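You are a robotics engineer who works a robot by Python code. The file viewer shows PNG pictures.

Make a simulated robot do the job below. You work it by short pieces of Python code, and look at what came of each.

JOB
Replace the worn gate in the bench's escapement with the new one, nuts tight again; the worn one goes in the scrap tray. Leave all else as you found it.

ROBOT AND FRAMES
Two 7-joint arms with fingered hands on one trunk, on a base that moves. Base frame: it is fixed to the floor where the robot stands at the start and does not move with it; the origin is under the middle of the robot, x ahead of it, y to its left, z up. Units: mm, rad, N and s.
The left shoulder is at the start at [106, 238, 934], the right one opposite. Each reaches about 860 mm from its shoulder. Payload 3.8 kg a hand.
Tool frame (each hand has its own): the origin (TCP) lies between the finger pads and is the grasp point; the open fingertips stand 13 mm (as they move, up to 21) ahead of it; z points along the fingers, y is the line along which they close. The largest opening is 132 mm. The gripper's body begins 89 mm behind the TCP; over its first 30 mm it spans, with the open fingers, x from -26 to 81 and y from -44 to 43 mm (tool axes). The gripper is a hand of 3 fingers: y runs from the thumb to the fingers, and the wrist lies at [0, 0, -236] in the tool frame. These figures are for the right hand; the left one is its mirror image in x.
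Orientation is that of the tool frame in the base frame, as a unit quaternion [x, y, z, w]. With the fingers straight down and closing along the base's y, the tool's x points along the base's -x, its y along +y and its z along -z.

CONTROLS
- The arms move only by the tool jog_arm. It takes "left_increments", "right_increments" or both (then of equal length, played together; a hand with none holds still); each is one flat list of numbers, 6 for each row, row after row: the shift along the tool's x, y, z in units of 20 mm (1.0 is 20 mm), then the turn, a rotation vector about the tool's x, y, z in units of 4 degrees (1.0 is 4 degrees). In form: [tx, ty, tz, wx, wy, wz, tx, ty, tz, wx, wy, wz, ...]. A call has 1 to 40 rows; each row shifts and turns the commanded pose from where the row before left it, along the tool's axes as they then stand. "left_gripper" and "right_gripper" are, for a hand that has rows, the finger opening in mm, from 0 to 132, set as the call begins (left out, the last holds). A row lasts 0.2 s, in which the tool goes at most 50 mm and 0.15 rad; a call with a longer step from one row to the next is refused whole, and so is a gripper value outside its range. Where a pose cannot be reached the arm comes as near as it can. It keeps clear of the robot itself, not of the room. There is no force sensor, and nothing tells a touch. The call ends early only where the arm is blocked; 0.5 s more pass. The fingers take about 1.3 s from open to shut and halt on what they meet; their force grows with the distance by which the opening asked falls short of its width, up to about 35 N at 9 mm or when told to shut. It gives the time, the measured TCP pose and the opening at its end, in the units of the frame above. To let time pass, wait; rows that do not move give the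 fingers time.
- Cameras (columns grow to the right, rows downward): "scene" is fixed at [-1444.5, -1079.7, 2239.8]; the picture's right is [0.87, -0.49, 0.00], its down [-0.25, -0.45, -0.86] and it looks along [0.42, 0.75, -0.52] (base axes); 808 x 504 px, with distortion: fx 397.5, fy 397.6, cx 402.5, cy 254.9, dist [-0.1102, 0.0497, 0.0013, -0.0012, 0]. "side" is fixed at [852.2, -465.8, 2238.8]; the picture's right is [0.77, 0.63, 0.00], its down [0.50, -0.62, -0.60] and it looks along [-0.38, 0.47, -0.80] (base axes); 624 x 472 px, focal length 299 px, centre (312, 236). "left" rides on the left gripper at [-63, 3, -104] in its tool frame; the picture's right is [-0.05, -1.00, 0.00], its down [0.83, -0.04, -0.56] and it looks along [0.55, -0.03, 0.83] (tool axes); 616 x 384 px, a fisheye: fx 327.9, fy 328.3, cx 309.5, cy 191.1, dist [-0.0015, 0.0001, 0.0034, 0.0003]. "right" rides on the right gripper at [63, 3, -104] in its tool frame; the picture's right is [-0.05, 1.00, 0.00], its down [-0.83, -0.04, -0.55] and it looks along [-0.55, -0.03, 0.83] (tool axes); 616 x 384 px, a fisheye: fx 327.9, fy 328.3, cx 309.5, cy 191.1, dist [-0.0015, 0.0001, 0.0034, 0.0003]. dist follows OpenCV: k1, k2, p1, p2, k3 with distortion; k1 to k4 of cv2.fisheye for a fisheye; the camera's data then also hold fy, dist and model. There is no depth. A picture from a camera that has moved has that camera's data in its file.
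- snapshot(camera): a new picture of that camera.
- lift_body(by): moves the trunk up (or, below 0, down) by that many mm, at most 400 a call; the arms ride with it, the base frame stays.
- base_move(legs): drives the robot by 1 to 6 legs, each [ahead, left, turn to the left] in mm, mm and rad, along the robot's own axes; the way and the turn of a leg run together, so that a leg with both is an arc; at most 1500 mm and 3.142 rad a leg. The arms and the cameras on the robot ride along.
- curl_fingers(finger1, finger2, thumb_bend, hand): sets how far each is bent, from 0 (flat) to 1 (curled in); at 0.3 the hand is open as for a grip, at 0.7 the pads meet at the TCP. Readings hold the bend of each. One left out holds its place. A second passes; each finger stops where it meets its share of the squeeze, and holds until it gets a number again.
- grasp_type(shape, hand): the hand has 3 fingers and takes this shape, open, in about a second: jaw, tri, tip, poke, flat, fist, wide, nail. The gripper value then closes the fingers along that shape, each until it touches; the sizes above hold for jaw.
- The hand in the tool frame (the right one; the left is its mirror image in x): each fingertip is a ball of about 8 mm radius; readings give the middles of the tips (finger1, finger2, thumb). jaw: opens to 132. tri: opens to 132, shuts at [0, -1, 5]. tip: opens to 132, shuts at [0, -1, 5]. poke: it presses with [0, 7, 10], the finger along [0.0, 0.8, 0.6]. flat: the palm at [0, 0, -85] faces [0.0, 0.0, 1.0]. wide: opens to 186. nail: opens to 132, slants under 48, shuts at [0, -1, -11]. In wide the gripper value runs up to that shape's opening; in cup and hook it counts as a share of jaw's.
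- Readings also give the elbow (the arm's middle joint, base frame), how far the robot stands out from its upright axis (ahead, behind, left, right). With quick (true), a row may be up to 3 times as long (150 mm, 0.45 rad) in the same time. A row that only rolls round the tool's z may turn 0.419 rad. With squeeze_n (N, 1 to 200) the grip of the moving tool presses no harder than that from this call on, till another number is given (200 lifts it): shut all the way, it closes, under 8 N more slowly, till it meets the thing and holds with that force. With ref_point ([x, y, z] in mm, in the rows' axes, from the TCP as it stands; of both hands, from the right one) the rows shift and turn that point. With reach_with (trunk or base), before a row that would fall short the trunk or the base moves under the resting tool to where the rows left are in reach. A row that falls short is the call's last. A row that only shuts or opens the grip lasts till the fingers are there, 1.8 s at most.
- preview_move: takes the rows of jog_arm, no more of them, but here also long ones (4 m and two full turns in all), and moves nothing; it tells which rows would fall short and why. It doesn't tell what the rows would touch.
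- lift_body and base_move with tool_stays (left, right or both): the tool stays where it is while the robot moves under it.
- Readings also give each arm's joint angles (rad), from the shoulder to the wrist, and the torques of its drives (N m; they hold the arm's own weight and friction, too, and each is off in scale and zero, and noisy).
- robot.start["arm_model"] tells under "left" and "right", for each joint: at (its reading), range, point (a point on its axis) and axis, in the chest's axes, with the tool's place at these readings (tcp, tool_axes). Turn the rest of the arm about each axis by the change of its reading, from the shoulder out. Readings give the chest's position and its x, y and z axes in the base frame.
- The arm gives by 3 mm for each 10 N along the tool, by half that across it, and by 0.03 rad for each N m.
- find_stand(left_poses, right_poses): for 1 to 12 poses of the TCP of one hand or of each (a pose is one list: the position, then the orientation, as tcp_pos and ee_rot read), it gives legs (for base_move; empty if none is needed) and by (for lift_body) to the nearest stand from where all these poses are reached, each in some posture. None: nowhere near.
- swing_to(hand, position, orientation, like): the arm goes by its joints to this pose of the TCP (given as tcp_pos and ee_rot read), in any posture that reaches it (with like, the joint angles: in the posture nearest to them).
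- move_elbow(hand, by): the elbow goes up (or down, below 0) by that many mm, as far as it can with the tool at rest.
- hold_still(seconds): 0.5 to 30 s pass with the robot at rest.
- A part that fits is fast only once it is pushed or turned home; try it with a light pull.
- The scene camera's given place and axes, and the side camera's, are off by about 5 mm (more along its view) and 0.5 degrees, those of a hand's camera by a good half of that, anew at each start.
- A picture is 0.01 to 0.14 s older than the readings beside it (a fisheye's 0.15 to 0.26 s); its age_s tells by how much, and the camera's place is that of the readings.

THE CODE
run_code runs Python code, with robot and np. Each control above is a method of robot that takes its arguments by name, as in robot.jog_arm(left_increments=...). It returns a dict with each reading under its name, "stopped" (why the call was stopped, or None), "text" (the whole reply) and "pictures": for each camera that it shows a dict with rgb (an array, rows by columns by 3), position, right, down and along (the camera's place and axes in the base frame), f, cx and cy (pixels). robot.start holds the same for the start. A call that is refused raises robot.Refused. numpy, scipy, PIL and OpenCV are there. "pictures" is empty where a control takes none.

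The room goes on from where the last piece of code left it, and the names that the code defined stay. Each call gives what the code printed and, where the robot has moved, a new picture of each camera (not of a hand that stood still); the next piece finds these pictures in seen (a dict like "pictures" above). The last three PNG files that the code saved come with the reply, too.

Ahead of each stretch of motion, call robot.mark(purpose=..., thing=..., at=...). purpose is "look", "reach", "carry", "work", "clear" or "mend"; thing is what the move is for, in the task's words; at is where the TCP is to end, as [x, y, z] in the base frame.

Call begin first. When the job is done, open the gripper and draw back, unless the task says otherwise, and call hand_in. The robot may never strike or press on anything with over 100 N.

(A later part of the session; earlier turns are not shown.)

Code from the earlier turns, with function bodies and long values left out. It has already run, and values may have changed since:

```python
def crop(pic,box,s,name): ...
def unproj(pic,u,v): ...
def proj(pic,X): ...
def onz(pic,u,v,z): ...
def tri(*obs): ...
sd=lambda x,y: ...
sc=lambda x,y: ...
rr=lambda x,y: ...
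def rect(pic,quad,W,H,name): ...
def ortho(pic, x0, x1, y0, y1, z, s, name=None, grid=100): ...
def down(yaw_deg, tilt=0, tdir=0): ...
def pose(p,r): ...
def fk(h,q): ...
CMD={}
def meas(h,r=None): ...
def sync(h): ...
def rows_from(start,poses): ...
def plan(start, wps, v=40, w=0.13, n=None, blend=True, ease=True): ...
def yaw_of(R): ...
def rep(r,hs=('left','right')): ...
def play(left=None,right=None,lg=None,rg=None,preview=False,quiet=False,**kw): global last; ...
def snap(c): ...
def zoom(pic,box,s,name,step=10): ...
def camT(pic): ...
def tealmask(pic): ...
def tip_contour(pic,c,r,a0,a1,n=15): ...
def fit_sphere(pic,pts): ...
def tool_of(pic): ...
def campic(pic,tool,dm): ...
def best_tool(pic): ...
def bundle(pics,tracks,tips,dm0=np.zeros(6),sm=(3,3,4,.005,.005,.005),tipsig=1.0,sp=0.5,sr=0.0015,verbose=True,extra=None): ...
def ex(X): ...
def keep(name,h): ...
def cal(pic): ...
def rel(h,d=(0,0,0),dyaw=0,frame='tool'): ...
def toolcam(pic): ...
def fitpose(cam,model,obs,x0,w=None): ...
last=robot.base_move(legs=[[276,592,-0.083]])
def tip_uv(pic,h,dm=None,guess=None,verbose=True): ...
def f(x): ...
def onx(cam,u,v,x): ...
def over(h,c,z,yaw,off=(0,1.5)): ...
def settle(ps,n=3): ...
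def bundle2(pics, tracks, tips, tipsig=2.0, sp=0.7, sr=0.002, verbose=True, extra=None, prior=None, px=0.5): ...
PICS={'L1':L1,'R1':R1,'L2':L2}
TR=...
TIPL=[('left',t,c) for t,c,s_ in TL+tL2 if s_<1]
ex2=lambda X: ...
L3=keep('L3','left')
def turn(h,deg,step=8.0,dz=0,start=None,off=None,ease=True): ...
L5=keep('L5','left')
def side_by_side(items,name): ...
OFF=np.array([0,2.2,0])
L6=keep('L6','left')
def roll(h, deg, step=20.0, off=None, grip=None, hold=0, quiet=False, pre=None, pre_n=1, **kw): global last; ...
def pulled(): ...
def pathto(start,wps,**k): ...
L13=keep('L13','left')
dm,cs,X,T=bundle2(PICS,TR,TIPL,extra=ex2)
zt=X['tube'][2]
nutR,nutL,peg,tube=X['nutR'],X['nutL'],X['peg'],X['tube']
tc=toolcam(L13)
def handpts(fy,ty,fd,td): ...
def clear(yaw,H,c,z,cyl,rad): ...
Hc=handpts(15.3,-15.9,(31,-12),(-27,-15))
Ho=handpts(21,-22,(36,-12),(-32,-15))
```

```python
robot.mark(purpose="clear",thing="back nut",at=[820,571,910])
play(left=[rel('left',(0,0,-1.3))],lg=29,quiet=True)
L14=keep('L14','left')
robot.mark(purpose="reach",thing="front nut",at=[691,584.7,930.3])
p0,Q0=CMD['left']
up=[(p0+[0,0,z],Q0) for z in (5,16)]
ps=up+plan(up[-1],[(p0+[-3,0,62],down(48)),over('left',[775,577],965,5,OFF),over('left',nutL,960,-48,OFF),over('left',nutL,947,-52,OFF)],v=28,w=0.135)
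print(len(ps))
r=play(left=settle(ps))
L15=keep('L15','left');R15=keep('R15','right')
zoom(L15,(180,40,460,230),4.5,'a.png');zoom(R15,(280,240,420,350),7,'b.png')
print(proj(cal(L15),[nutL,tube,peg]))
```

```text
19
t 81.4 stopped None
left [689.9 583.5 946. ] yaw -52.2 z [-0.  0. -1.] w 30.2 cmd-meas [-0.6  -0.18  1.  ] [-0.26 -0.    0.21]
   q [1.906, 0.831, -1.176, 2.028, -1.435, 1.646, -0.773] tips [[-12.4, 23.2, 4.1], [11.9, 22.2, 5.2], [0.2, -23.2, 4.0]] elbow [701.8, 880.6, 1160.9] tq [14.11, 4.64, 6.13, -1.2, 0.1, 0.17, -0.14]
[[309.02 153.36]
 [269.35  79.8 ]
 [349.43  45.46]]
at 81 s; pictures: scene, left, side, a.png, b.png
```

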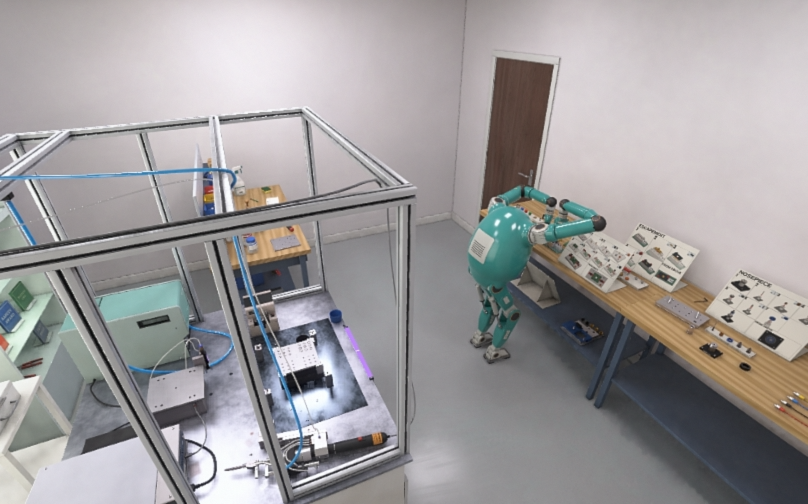

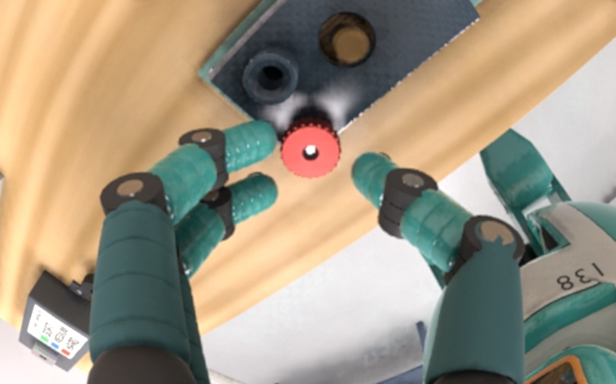

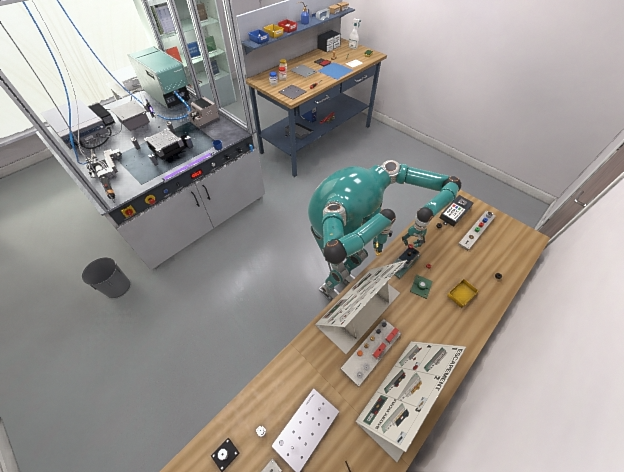

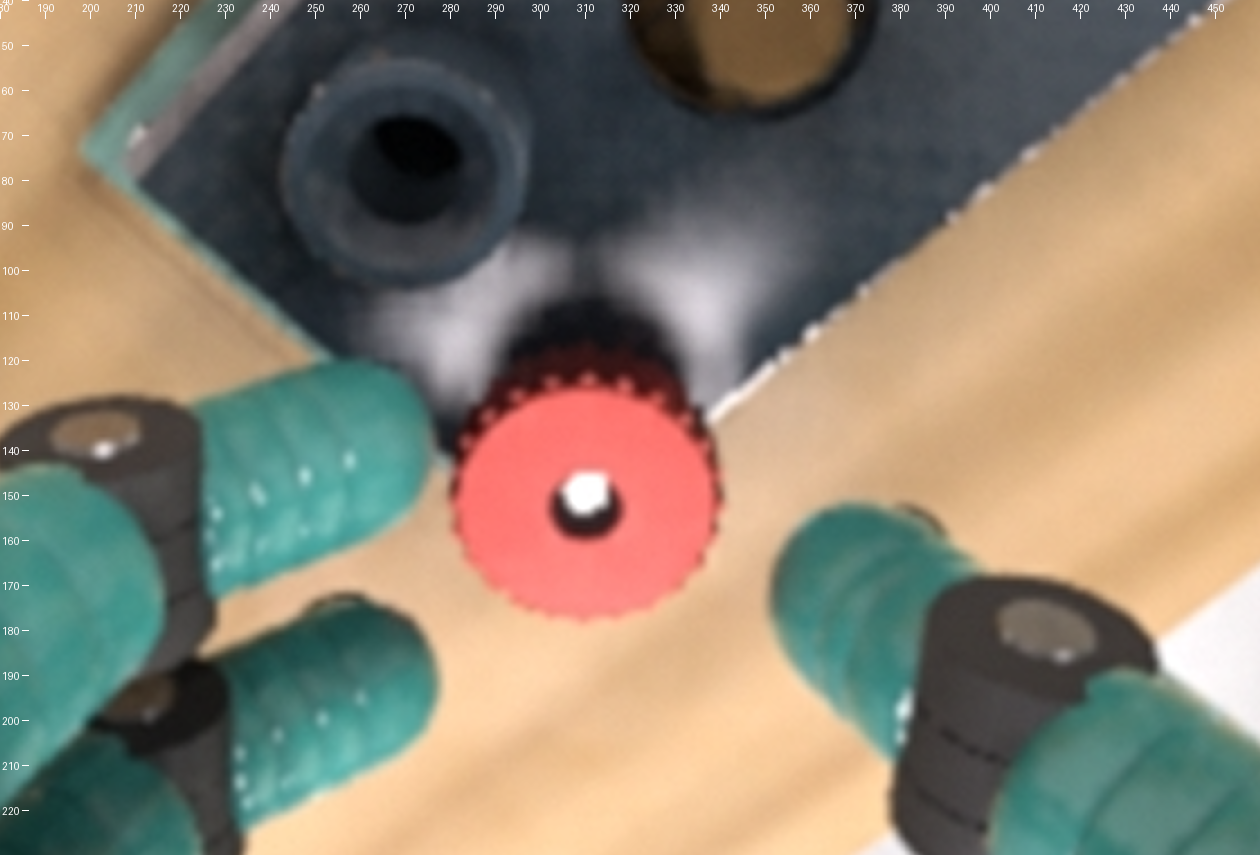

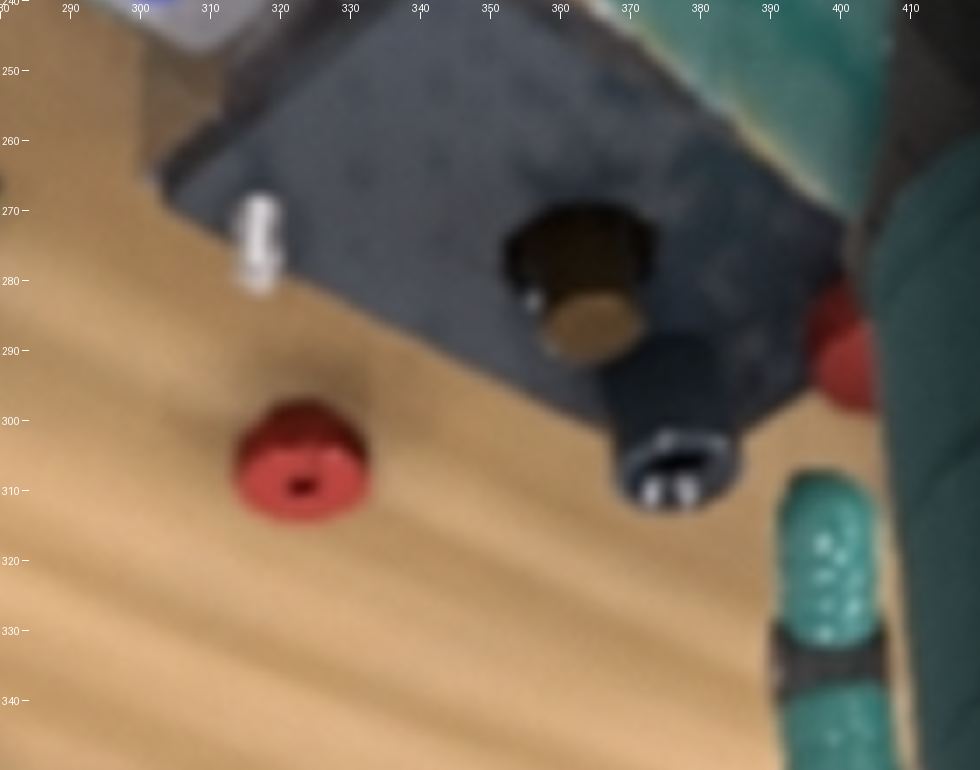

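```python
tg=rel('left',(-0.3,-0.3,16.7))
play(left=plan(CMD['left'],[tg],v=9),quiet=True)
robot.mark(purpose="work",thing="front nut",at=[float(v) for v in CMD['left'][0]])
play(left=[CMD['left']],lg=0)
L16=keep('L16','left')
roll('left',81,step=20,hold=2); totL=81
L17=keep('L17','left')
side_by_side([(L16,(220,60,400,220),3.8),(L17,(220,60,400,220),3.8)],'a.png')
```

```text
t 83.8 stopped None
left [689.1 583.  930.5] yaw -52.2 z [-0.  0. -1.] w 18.3 cmd-meas [ 0.15 -0.1  -0.2 ] [-0.26 -0.    0.21]
   q [1.906, 0.831, -1.215, 2.035, -1.459, 1.611, -0.77] tips [[-12.5, 15.8, 4.7], [11.9, 16.2, 5.3], [0.8, -15.5, 2.4]] elbow [700.9, 880.7, 1149.2] tq [13.96, 4.11, 6.13, -1.09, -0.12, 0.34, -0.1]
t 85.6 stopped None
left [691.9 582.  929.3] yaw 28.7 z [ 0.  0. -1.] w 18.3 cmd-meas [0.15 0.33 1.  ] [-0.25  0.05  0.29]
   q [1.944, 0.841, -1.262, 2.028, -1.442, 1.574, 0.632] tips [[-12.0, 15.5, 5.6], [11.9, 16.2, 5.3], [0.8, -15.5, 2.4]] elbow [700.5, 879.0, 1162.9] tq [13.5, 4.09, 6.13, -1.03, 0.11, 0.03, -0.18]
at 86 s; pictures: scene, left, side, a.png
```

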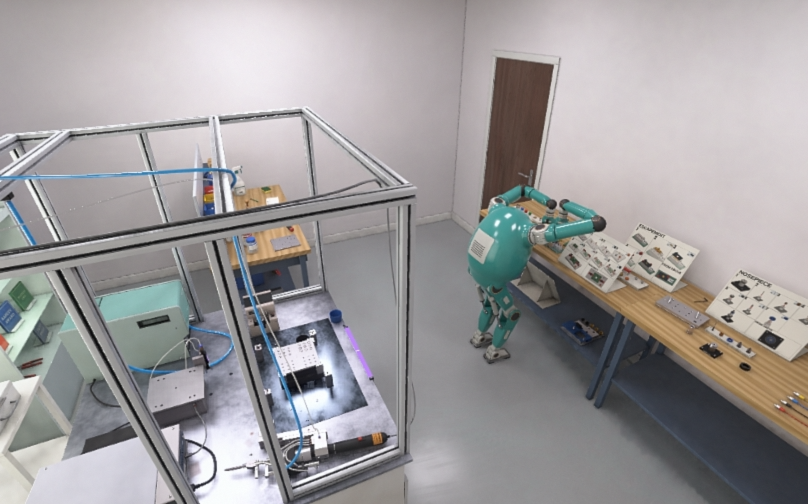

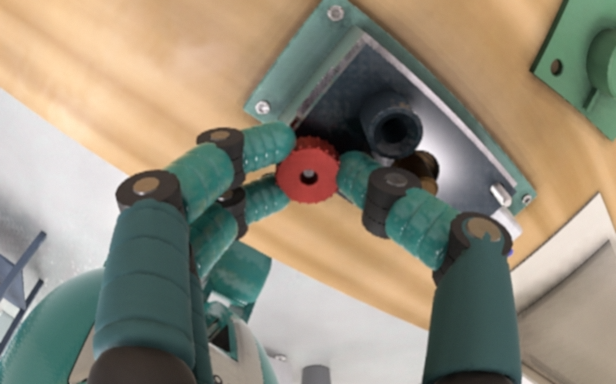

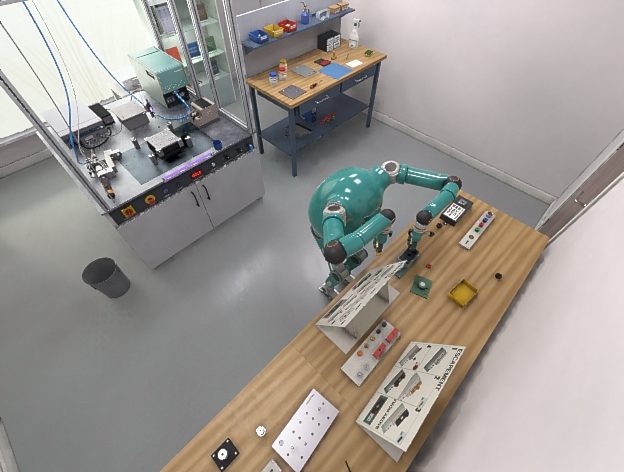

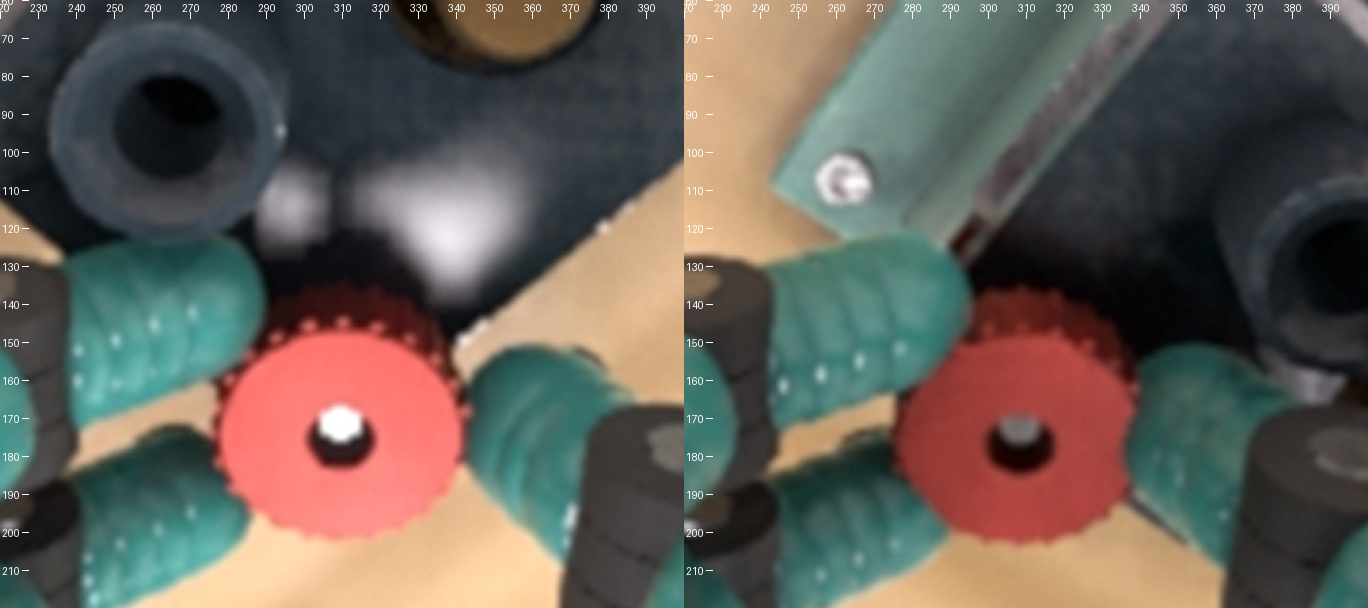

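```python
def stroke(back,fwd,dz_open,dz_closed=None,hold=0,gopen=27,step=23):
    r=roll('left',back,step=23,grip=gopen,pre=[0,0,dz_open],quiet=True)
    if r['stopped']: return False
    r=play(left=[CMD['left']],lg=0,quiet=True)
    w=r['left_width']
    r=roll('left',fwd,step=step,pre=None if dz_closed is None else [0,0,dz_closed],hold=hold,quiet=True)
    print('t',r['time_s'],'w',w,r['left_width'],'z %.1f'%CMD['left'][0][2],'pull %.1f %.1f'%pulled(),'yaw %.1f/%.1f'%(yaw_of(meas('left')[1]),yaw_of(CMD['left'][1])),r['left_joint torques'])
    return not r['stopped']
for k in range(7):
    if not stroke(-81,81,0.3 if k else 0.8): break
    totL+=81
L18=keep('L18','left');R18=keep('R18','right')
side_by_side([(L17,(240,110,380,220),5),(L18,(240,110,380,220),5)],'a.png');print(totL)
```

```text
t 90.5 w 19.6 19.2 z 931.1 pull 1.7 23.1 yaw 29.1/29.0 [15.86, 4.04, 7.23, -1.99, -0.62, -0.2, -0.12]
t 94.9 w 20.0 19.4 z 931.4 pull 0.1 22.0 yaw 28.6/29.0 [15.06, 4.83, 6.94, -3.05, -0.93, 0.19, -0.13]
t 99.7 w 20.2 19.7 z 931.7 pull 0.4 20.1 yaw 29.0/29.0 [13.57, 2.71, 6.58, -1.02, 0.35, -0.39, -0.09]
t 104.2 w 22.3 20.7 z 932.0 pull 0.9 23.2 yaw 28.7/29.0 [15.26, 3.88, 7.94, -1.63, -0.24, -0.87, -0.1]
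t 109.2 w 21.9 20.5 z 932.3 pull 0.5 22.1 yaw 28.7/29.0 [15.06, 3.62, 7.04, -1.28, 0.17, 0.13, -0.16]
t 114.0 w 22.0 20.9 z 932.6 pull 0.7 23.3 yaw 28.6/29.0 [15.93, 4.03, 7.34, -2.88, -0.81, -0.4, -0.11]
t 118.2 w 20.9 19.3 z 932.9 pull 1.2 21.4 yaw 28.7/29.0 [14.93, 3.45, 6.5, -2.2, -0.35, -0.24, -0.11]
648
at 118 s; pictures: scene, side, a.png
```

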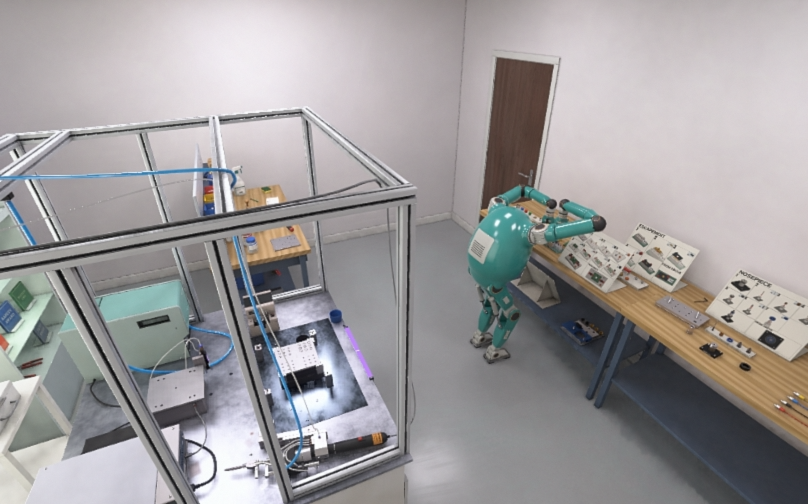

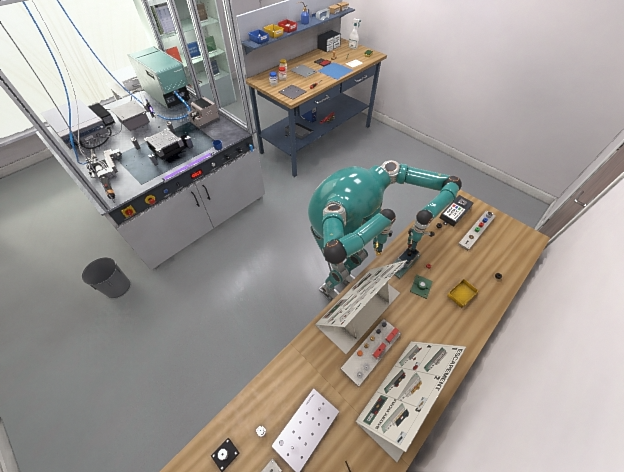

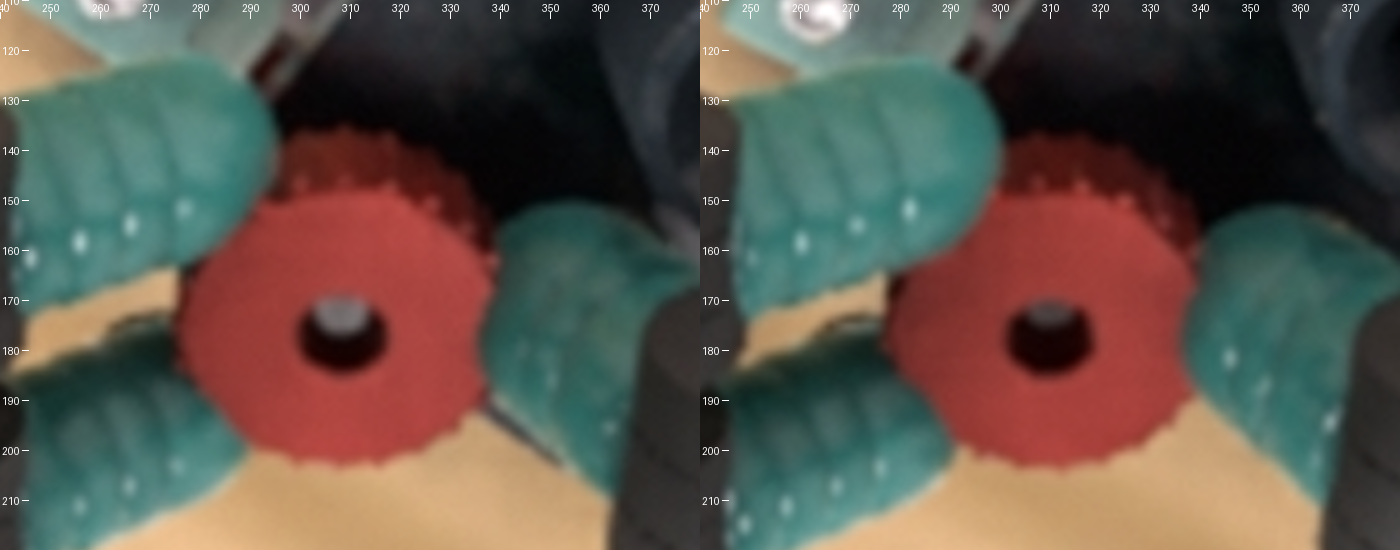

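```python
ok=stroke(-82.5,84,0.25); totL+=84
while ok and totL<1230:
    ok=stroke(-84,84,0.23); totL+=84
print(totL)
first=True
while ok and totL<1700:
    ok=stroke(-84,84,0.2 if first else -2.3,2.5,hold=1); totL+=84; first=False
    dz,tq=pulled(); print(totL)
    if tq<22.0 and dz<1.8: break
L19=keep('L19','left');R19=keep('R19','right')
side_by_side([(L18,(240,110,380,220),5),(L19,(240,110,380,220),5)],'a.png')
```

```text
t 122.7 w 20.8 18.9 z 933.1 pull 0.1 22.9 yaw 30.3/30.5 [15.83, 5.09, 7.06, -3.07, -1.04, 0.33, -0.1]
t 127.2 w 22.7 20.7 z 933.4 pull 1.1 21.6 yaw 30.5/30.5 [14.67, 3.74, 6.92, -2.42, -0.46, -0.23, -0.12]
t 132.0 w 21.4 20.3 z 933.6 pull 0.7 23.1 yaw 30.4/30.5 [15.82, 4.66, 7.23, -2.76, -0.61, 0.14, -0.11]
t 137.0 w 21.9 20.9 z 933.8 pull 0.1 20.5 yaw 29.8/30.5 [13.55, 3.64, 6.94, -0.76, 0.24, -0.73, -0.11]
t 141.2 w 22.3 20.7 z 934.1 pull 1.6 20.9 yaw 30.4/30.5 [14.54, 4.13, 6.34, -1.19, 0.18, 0.11, -0.09]
t 145.4 w 22.0 21.3 z 934.3 pull 1.1 22.7 yaw 30.4/30.5 [15.45, 4.06, 7.21, -2.27, -0.46, -0.07, -0.11]
t 149.9 w 21.7 21.3 z 934.5 pull 1.3 20.1 yaw 30.0/30.5 [14.31, 3.5, 5.8, -1.48, 0.18, 0.23, -0.14]
1236
t 155.1 w 21.3 21.3 z 937.2 pull 1.5 22.7 yaw 30.1/30.5 [15.57, 4.6, 7.09, -0.74, 0.73, 0.37, -0.13]
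1320
t 159.2 w 22.6 19.7 z 937.4 pull 2.7 25.9 yaw 30.3/30.5 [17.49, 7.07, 8.37, -2.79, -0.95, 0.87, -0.13]
1404
t 163.1 w 18.4 17.3 z 937.6 pull 1.8 25.2 yaw 30.5/30.5 [17.21, 5.73, 7.97, -3.52, -1.18, 0.47, -0.11]
1488
t 167.1 w 17.5 18.0 z 937.8 pull 3.1 27.1 yaw 30.1/30.5 [17.91, 6.04, 9.22, -1.66, -0.07, 0.58, -0.1]
1572
t 171.9 w 17.3 17.4 z 938.0 pull -0.7 20.8 yaw 30.1/30.5 [14.76, 5.47, 5.99, -2.39, -0.56, 0.37, -0.14]
1656
at 172 s; pictures: scene, left, side, a.png
```

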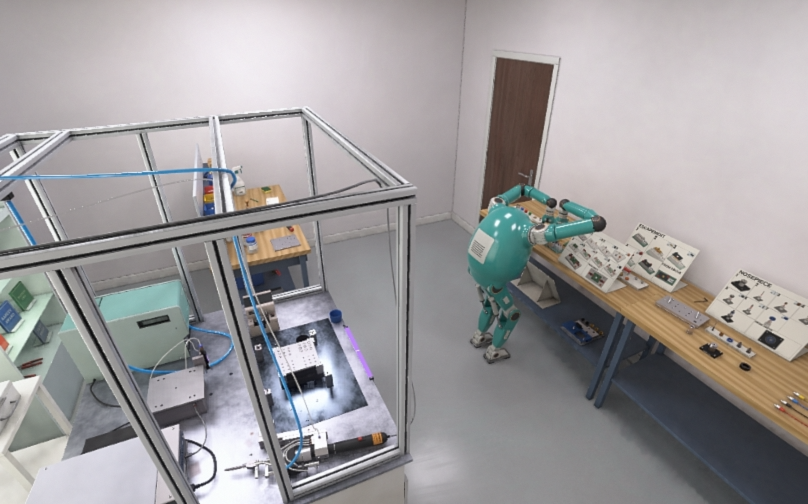

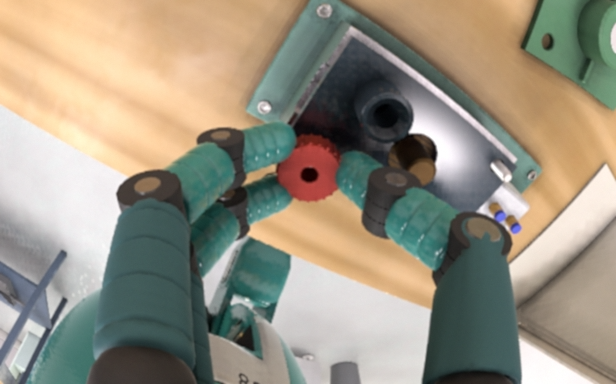

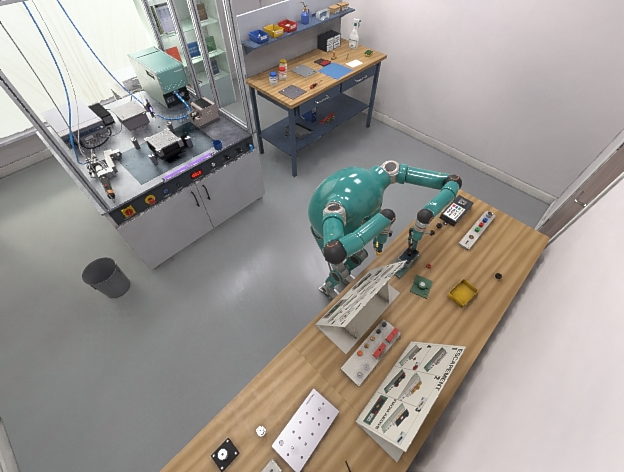

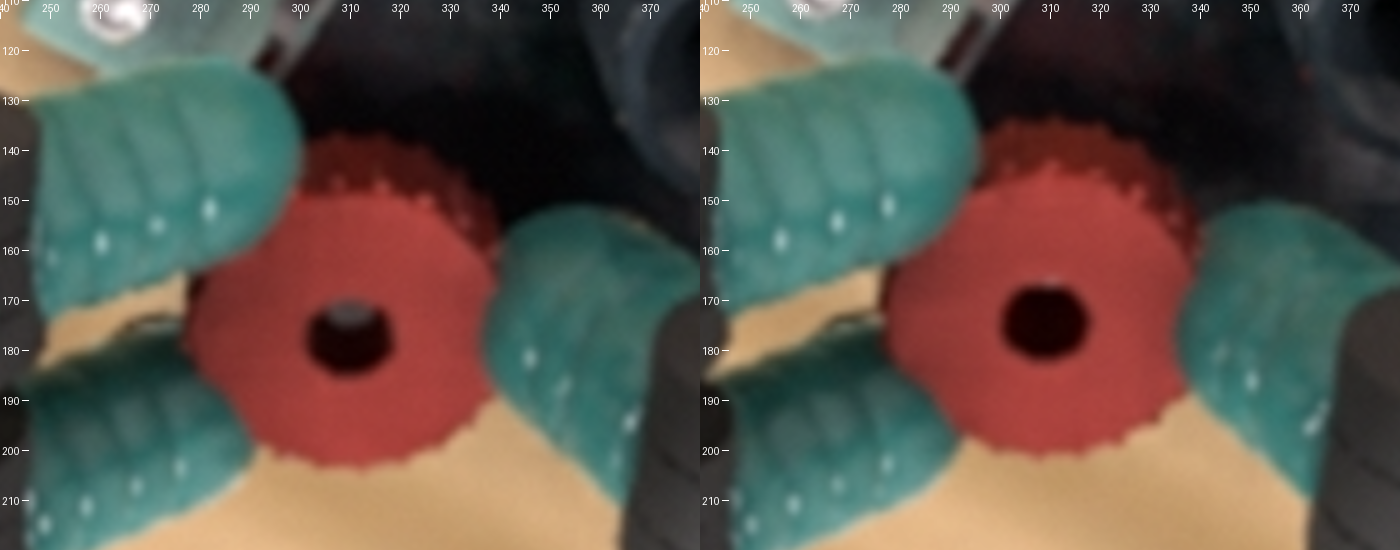

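```python
STUD_L=CMD['left']; print(STUD_L[0],STUD_L[0]+STUD_L[1].apply(OFF))
robot.mark(purpose="carry",thing="front nut",at=[815,652,876])
p0,Q0=CMD['left']
up=[(p0+[0,0,z],Q0) for z in (3,9,17)]
spotL=np.array([812,655.])
ps=up+plan(up[-1],[(p0+[8,5,30],down(31)),over('left',[785,642],950,38,OFF),over('left',spotL,915,40,OFF),over('left',spotL,886,40,OFF)],v=27,w=0.135)
ps+=[over('left',spotL,z,40,OFF) for z in (881,877.5)]
r=play(left=ps)
def touch_down(step=1.3,n=4,drop=1.6):
    base=pulled()[1]
    for k in range(n):
        play(left=[rel('left',(0,0,step))],quiet=True); dz,tq=pulled(); print('%.1f'%CMD['left'][0][2],last['left_tcp_pos'],'%.1f %.1f'%(dz,tq))
        if tq<base-drop: return True
    return False
print(touch_down())
L20=keep('L20','left');zoom(L20,(200,80,420,240),5,'a.png')
```

```text
[692.1  582.36 938.03] [690.98 584.25 938.03]
t 175.7 stopped None
left [815.4 652.8 876.4] yaw 39.8 z [ 0.    0.01 -1.  ] w 17.5 cmd-meas [-1.99  0.51  1.1 ] [-0.33  0.24  0.23]
   q [1.805, 0.946, -1.314, 1.709, -1.548, 1.508, 0.367] tips [[-12.8, 15.3, 5.8], [11.9, 14.9, 4.4], [-0.2, -15.5, 2.9]] elbow [688.6, 923.6, 1132.0] tq [14.88, 4.4, 6.14, -1.15, 0.04, 0.13, -0.19]
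876.2 [815.4, 652.9, 876.4] -0.2 21.4
874.9 [815.4, 652.8, 876.1] -1.2 18.8
True
at 176 s; pictures: scene, left, side, a.png
```

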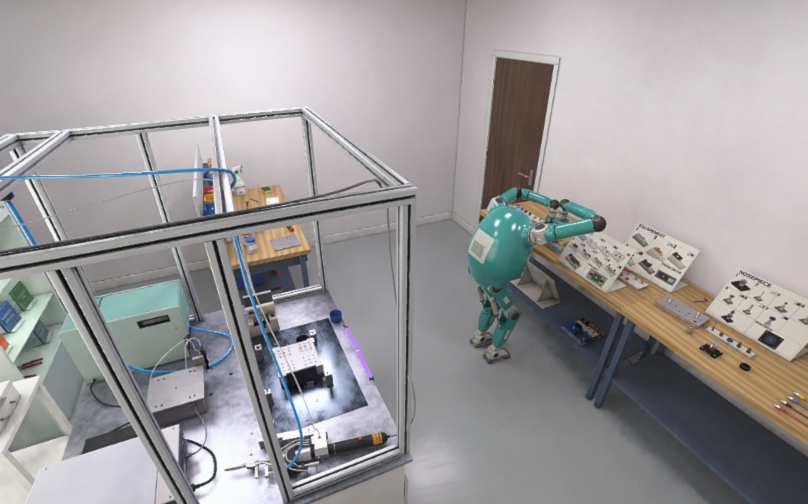

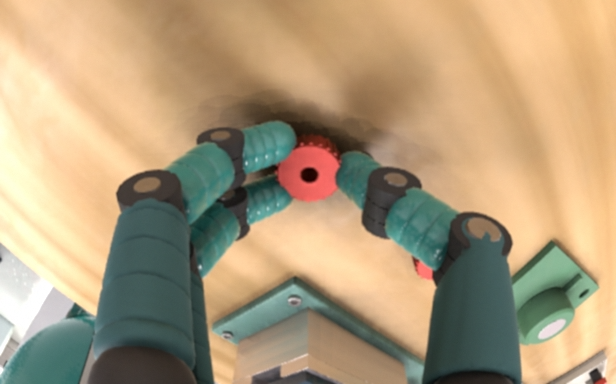

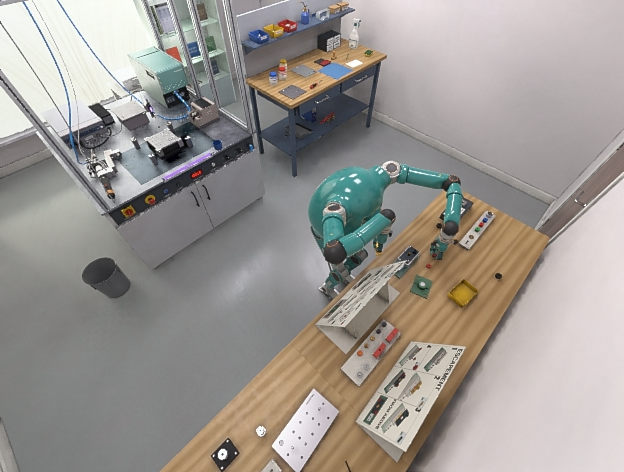

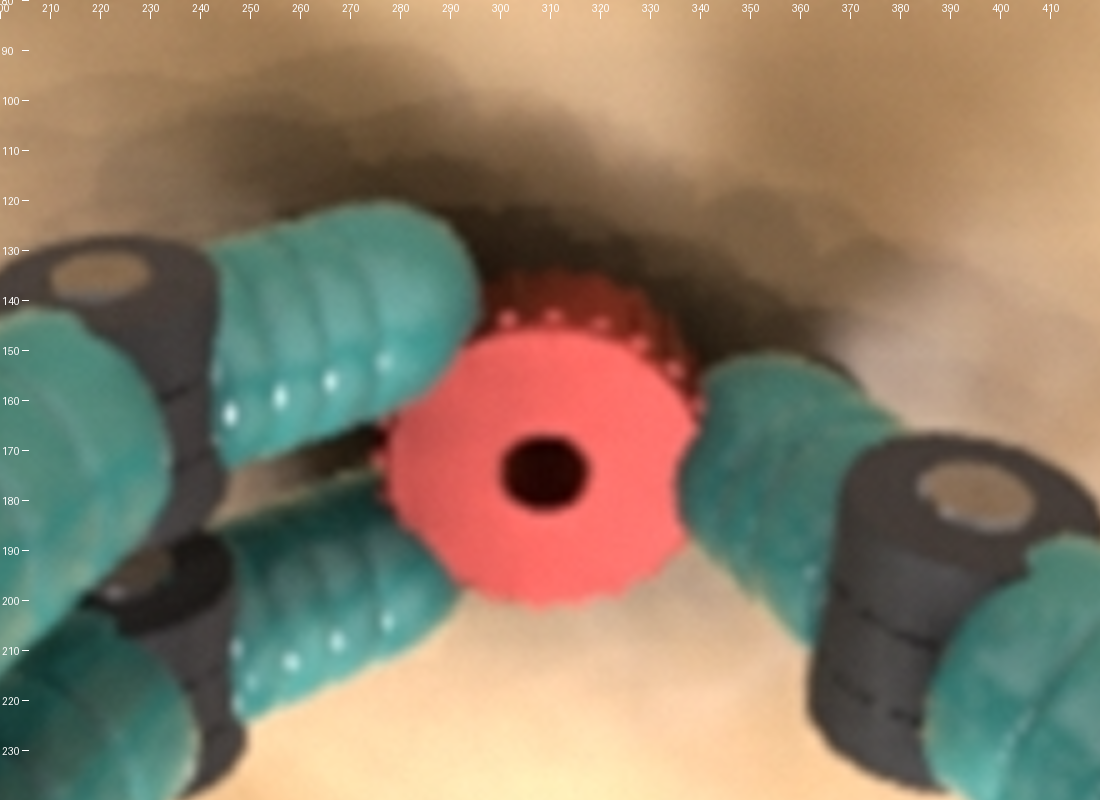

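```python
PUT_L=(CMD['left'][0]+[0,0,1.3],CMD['left'][1])
robot.mark(purpose="clear",thing="front nut",at=[813,653,910])
play(left=[rel('left',(0,0,-1.0))],lg=26,quiet=True)
L21=keep('L21','left')
robot.mark(purpose="reach",thing="cover",at=[725.5,567.5,929.5])
p0,Q0=CMD['left']; OFT=np.array([0,2.7,0])
up=[(p0+[0,0,z],Q0) for z in (5,16)]
ps=up+plan(up[-1],[(p0+[-3,-3,70],down(42)),over('left',tube,965,46,OFT),over('left',tube,950,46,OFT)],v=30,w=0.135)
r=play(left=settle(ps))
L22=keep('L22','left');R22=keep('R22','right')
zoom(L22,(160,40,480,330),3.8,'a.png')
print(proj(cal(L22),[nutL-[0,0,4],tube,peg]))
```

```text
t 179.7 stopped None
left [723.  566.3 950.4] yaw 45.6 z [ 0.  0. -1.] w 27.3 cmd-meas [ 2.46  1.19 -0.4 ] [-0.15  0.06  0.35]
   q [1.993, 0.805, -1.262, 1.874, -1.408, 1.597, 0.822] tips [[-11.9, 20.6, 5.3], [12.8, 21.2, 4.9], [-0.3, -21.3, 3.7]] elbow [704.3, 866.7, 1174.1] tq [14.22, 4.76, 6.3, -1.64, 0.12, 0.2, -0.2]
[[234.22 164.83]
 [308.79 151.77]
 [325.53 204.95]]
at 180 s; pictures: scene, left, side, a.png
```

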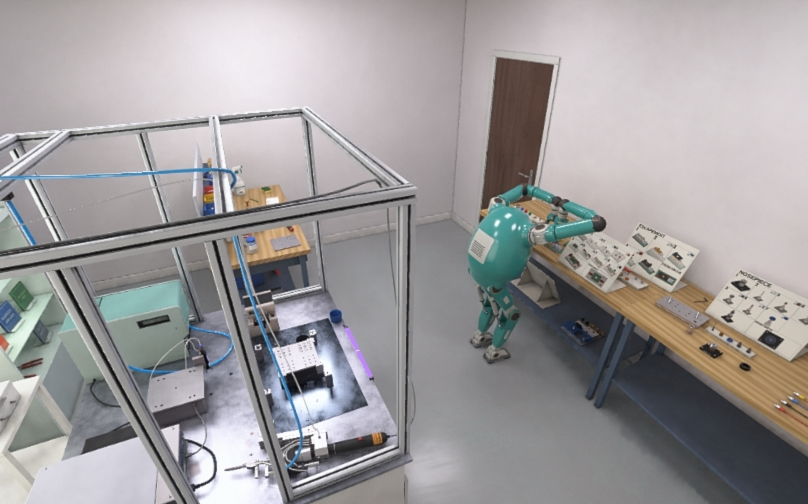

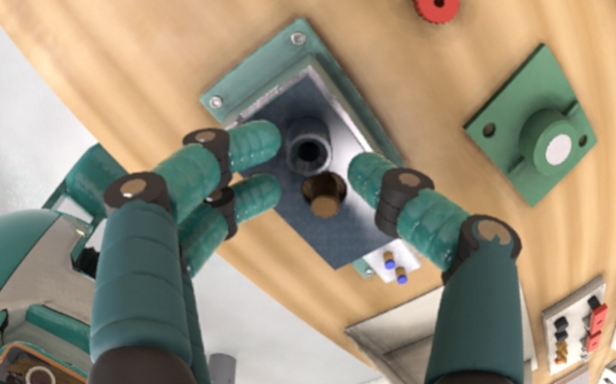

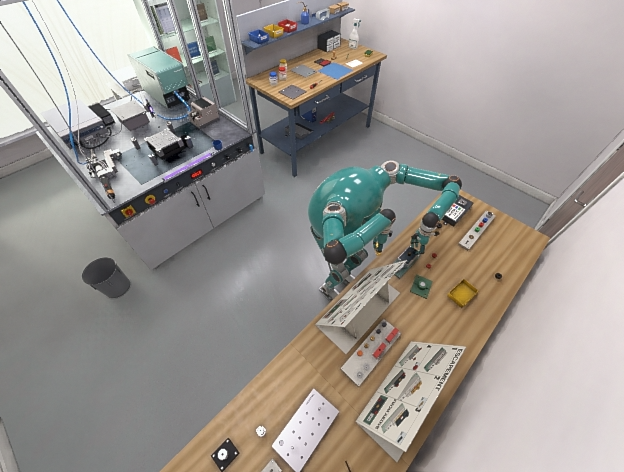

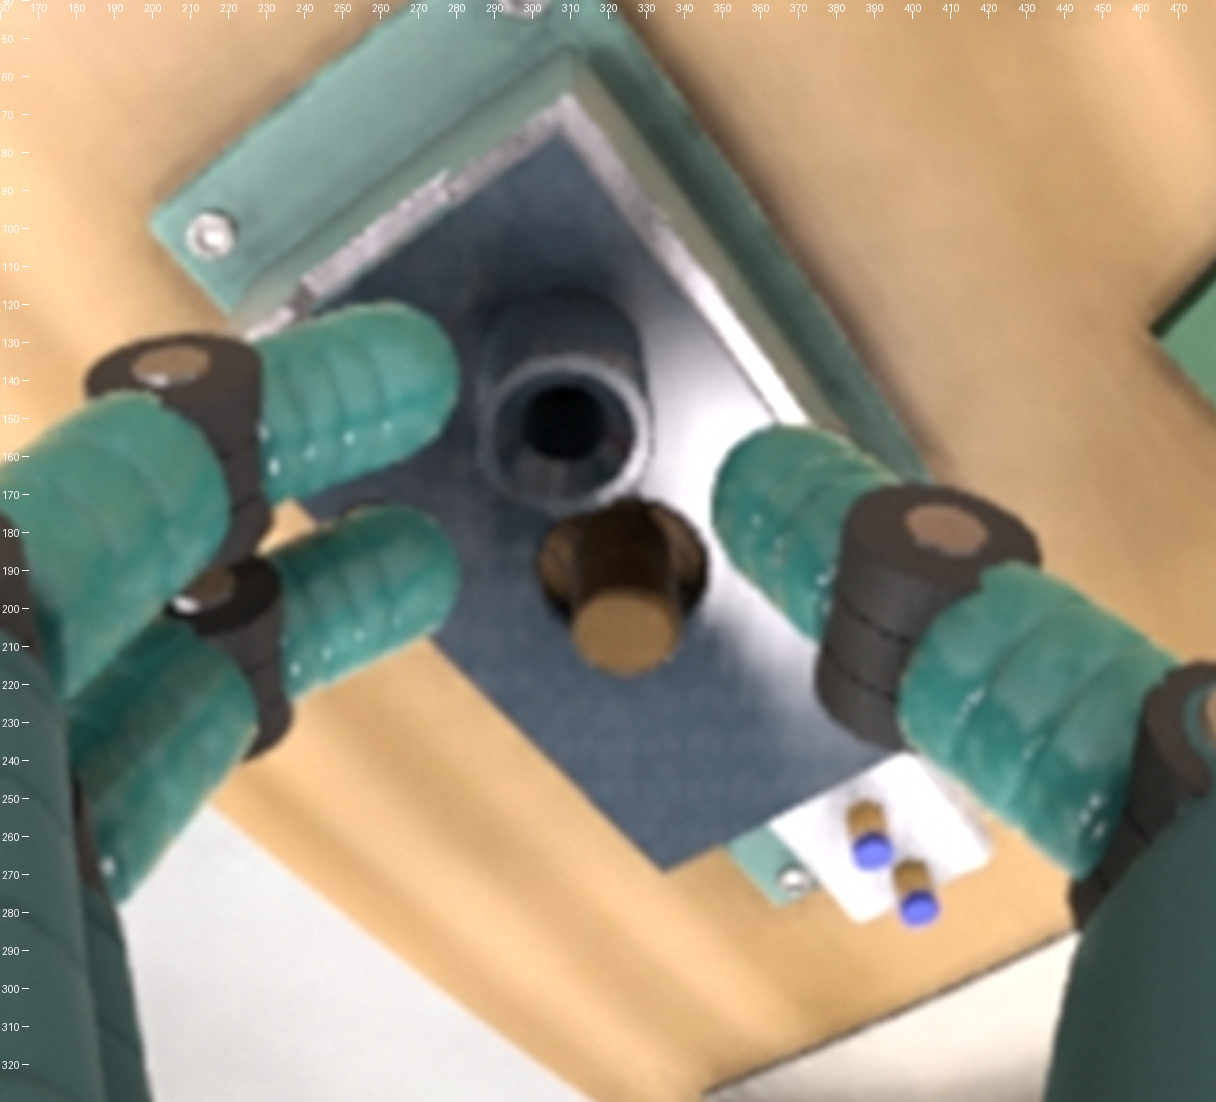

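```python
PICS.update(L15=L15,L22=L22)
TR['tube']=[('L5',258.3,295.3),('L6',492.7,121.7),('L15',269.8,78.7),('L22',308.3,154.3),('R1',377.5,308.5)]
TR['nutL'].append(('L15',310.2,152.2)); TR['peg'].append(('L22',324.5,206)); TR['ccorner'].append(('L22',334.7,269.5)); TR['b1'].append(('L22',401.7,279.2));TR['b2'].append(('L22',389.4,264.2))
TR['cc2']+= [('L15',209.7,80.3)]
dm,cs,X,T=bundle2(PICS,TR,TIPL,extra=ex2)
DM=dict(dm); nutR,nutL,peg,tube=X['nutR'],X['nutL'],X['peg'],X['tube']
p,R=T['L22'];tt=R.inv().apply(tube-p);print('tube in tool',tt)
```

```text
cost 26.0 n 63 {'left': (array([-0.04,  2.29, -1.35]), array([-0.09,  0.08,  0.26])), 'right': (array([-1.4 , -1.35, -2.26]), array([-0.14, -0.3 , -0.1 ]))}
  nutR [726.54 496.69 929.4 ] err 0.3
  nutL [690.83 584.17 929.43] err 0.3
  peg [708.7  540.37 927.35] err 0.5
  chole [708.69 540.4  913.47] err 0.6
  tube [723.36 568.98 933.03] err 0.6
  gcorner [791.91 488.3  862.82] err 0.3
  ghole [806.96 476.03 866.33] err 0.2
  b1 [699.75 443.25 908.1 ] err 0.4
  b2 [701.7  463.06 908.09] err 0.2
  basecorner [676.34 617.5  867.08] err 0.0
  ccorner [675.24 489.38 913.43] err 0.2
  cc2 [742.62 591.29 913.64] err 0.1
 pose L1 [-0.38 -1.3  -0.23] [-0.05  0.04 -0.04]
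 pose R1 [-0.23 -0.18  0.04] [ 0.02 -0.   -0.02]
 pose L2 [ 0.37  0.66 -0.06] [ 0.03 -0.01  0.02]
 pose L3 [0.24 0.24 0.19] [-0. -0.  0.]
 pose L5 [-0.31 -0.07 -0.17] [-0.01 -0.    0.01]
 pose L6 [0.15 0.22 0.  ] [-0.01 -0.02  0.01]
 pose L15 [-0.33  0.33  0.04] [ 0.01  0.01 -0.01]
 pose L22 [0.5  0.09 0.2 ] [-0.04  0.01 -0.02]
tube in tool [ 0.02  2.39 17.15]
at 180 s; pictures: none, as the robot has not moved
```

```python
tg=rel('left',(0,-0.3,20.3))
play(left=plan(CMD['left'],[tg],v=10),quiet=True)
play(left=settle([CMD['left']],2),lg=0)
L23=keep('L23','left');R23=keep('R23','right')
zoom(L23,(160,40,480,330),3.8,'a.png')
```

```text
t 182.6 stopped None
left [726.2 567.4 929.4] yaw 45.5 z [ 0.  0. -1.] w 12.9 cmd-meas [-0.52 -0.12  0.3 ] [-0.15  0.06  0.46]
   q [1.96, 0.796, -1.285, 1.878, -1.447, 1.571, 0.822] tips [[-11.8, 13.5, 3.8], [12.0, 13.9, 5.2], [0.2, -12.2, 3.1]] elbow [705.8, 867.0, 1163.2] tq [14.95, 4.22, 6.43, -1.48, -0.06, 0.27, -0.13]
at 183 s; pictures: scene, left, side, a.png
```

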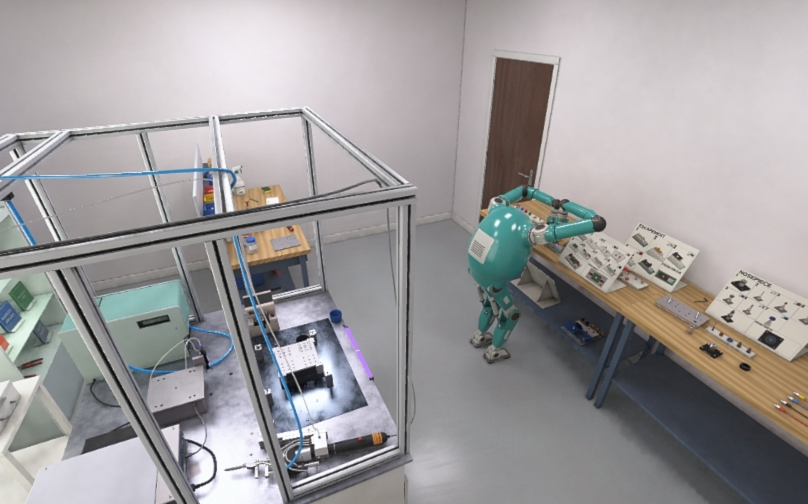

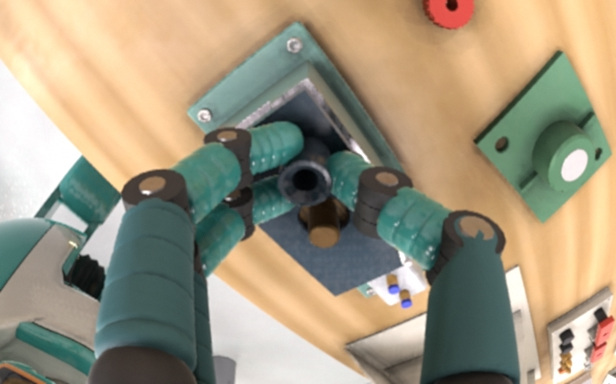

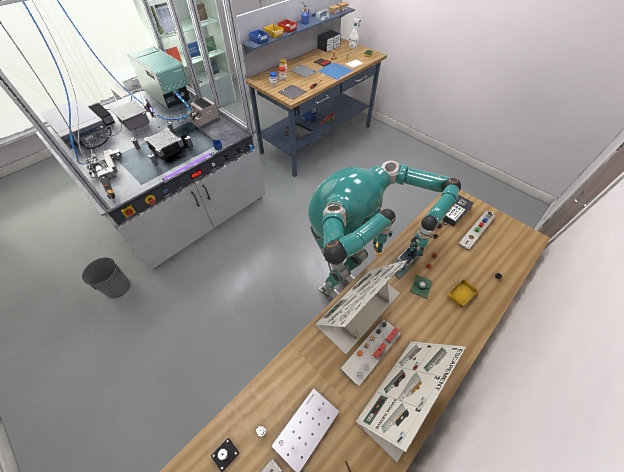

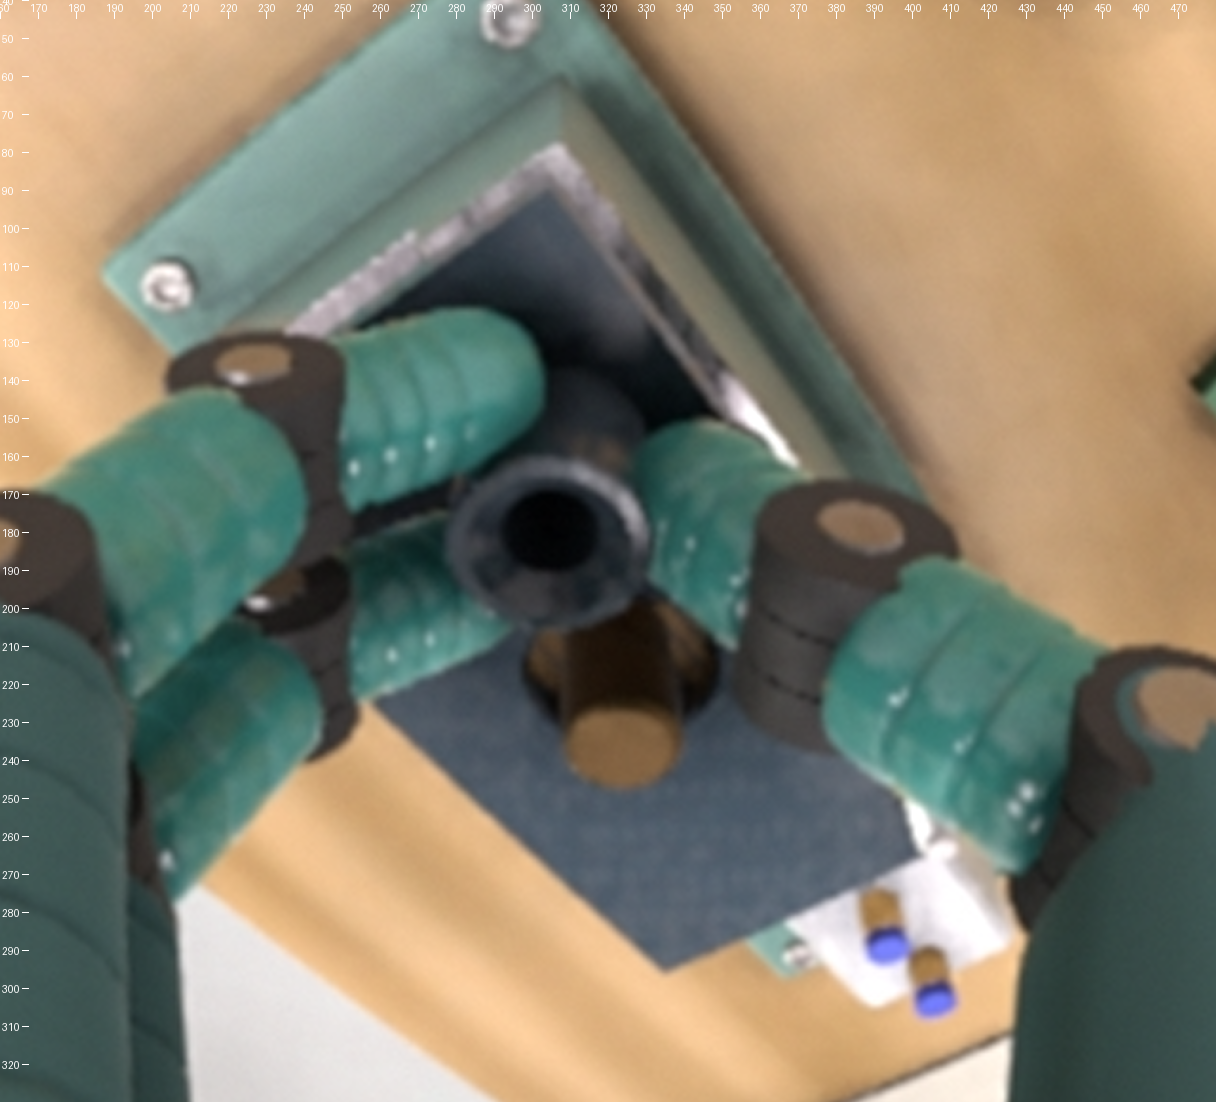

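```python
COVER_HOME=CMD['left']
robot.mark(purpose="carry",thing="cover",at=[715,735,876])
p0,Q0=CMD['left']
r=play(left=settle([(p0+[0,0,z],Q0) for z in (2,5,9,14,20,27,32)],2))
L24=keep('L24','left');R24=keep('R24','right')
zoom(L24,(160,40,480,330),3.8,'a.png');zoom(R24,(260,200,430,350),7,'b.png')
```

```text
t 184.5 stopped None
left [725.2 568.1 959.3] yaw 45.5 z [-0.  0. -1.] w 12.4 cmd-meas [ 0.48 -0.82  2.4 ] [-0.11 -0.04  0.46]
   q [2.004, 0.806, -1.248, 1.862, -1.393, 1.614, 0.817] tips [[-11.8, 13.5, 3.8], [12.0, 13.9, 5.2], [0.2, -12.2, 3.1]] elbow [704.4, 864.0, 1176.6] tq [14.91, 4.19, 6.34, -1.57, 0.05, 0.16, -0.15]
at 185 s; pictures: scene, left, side, a.png, b.png
```

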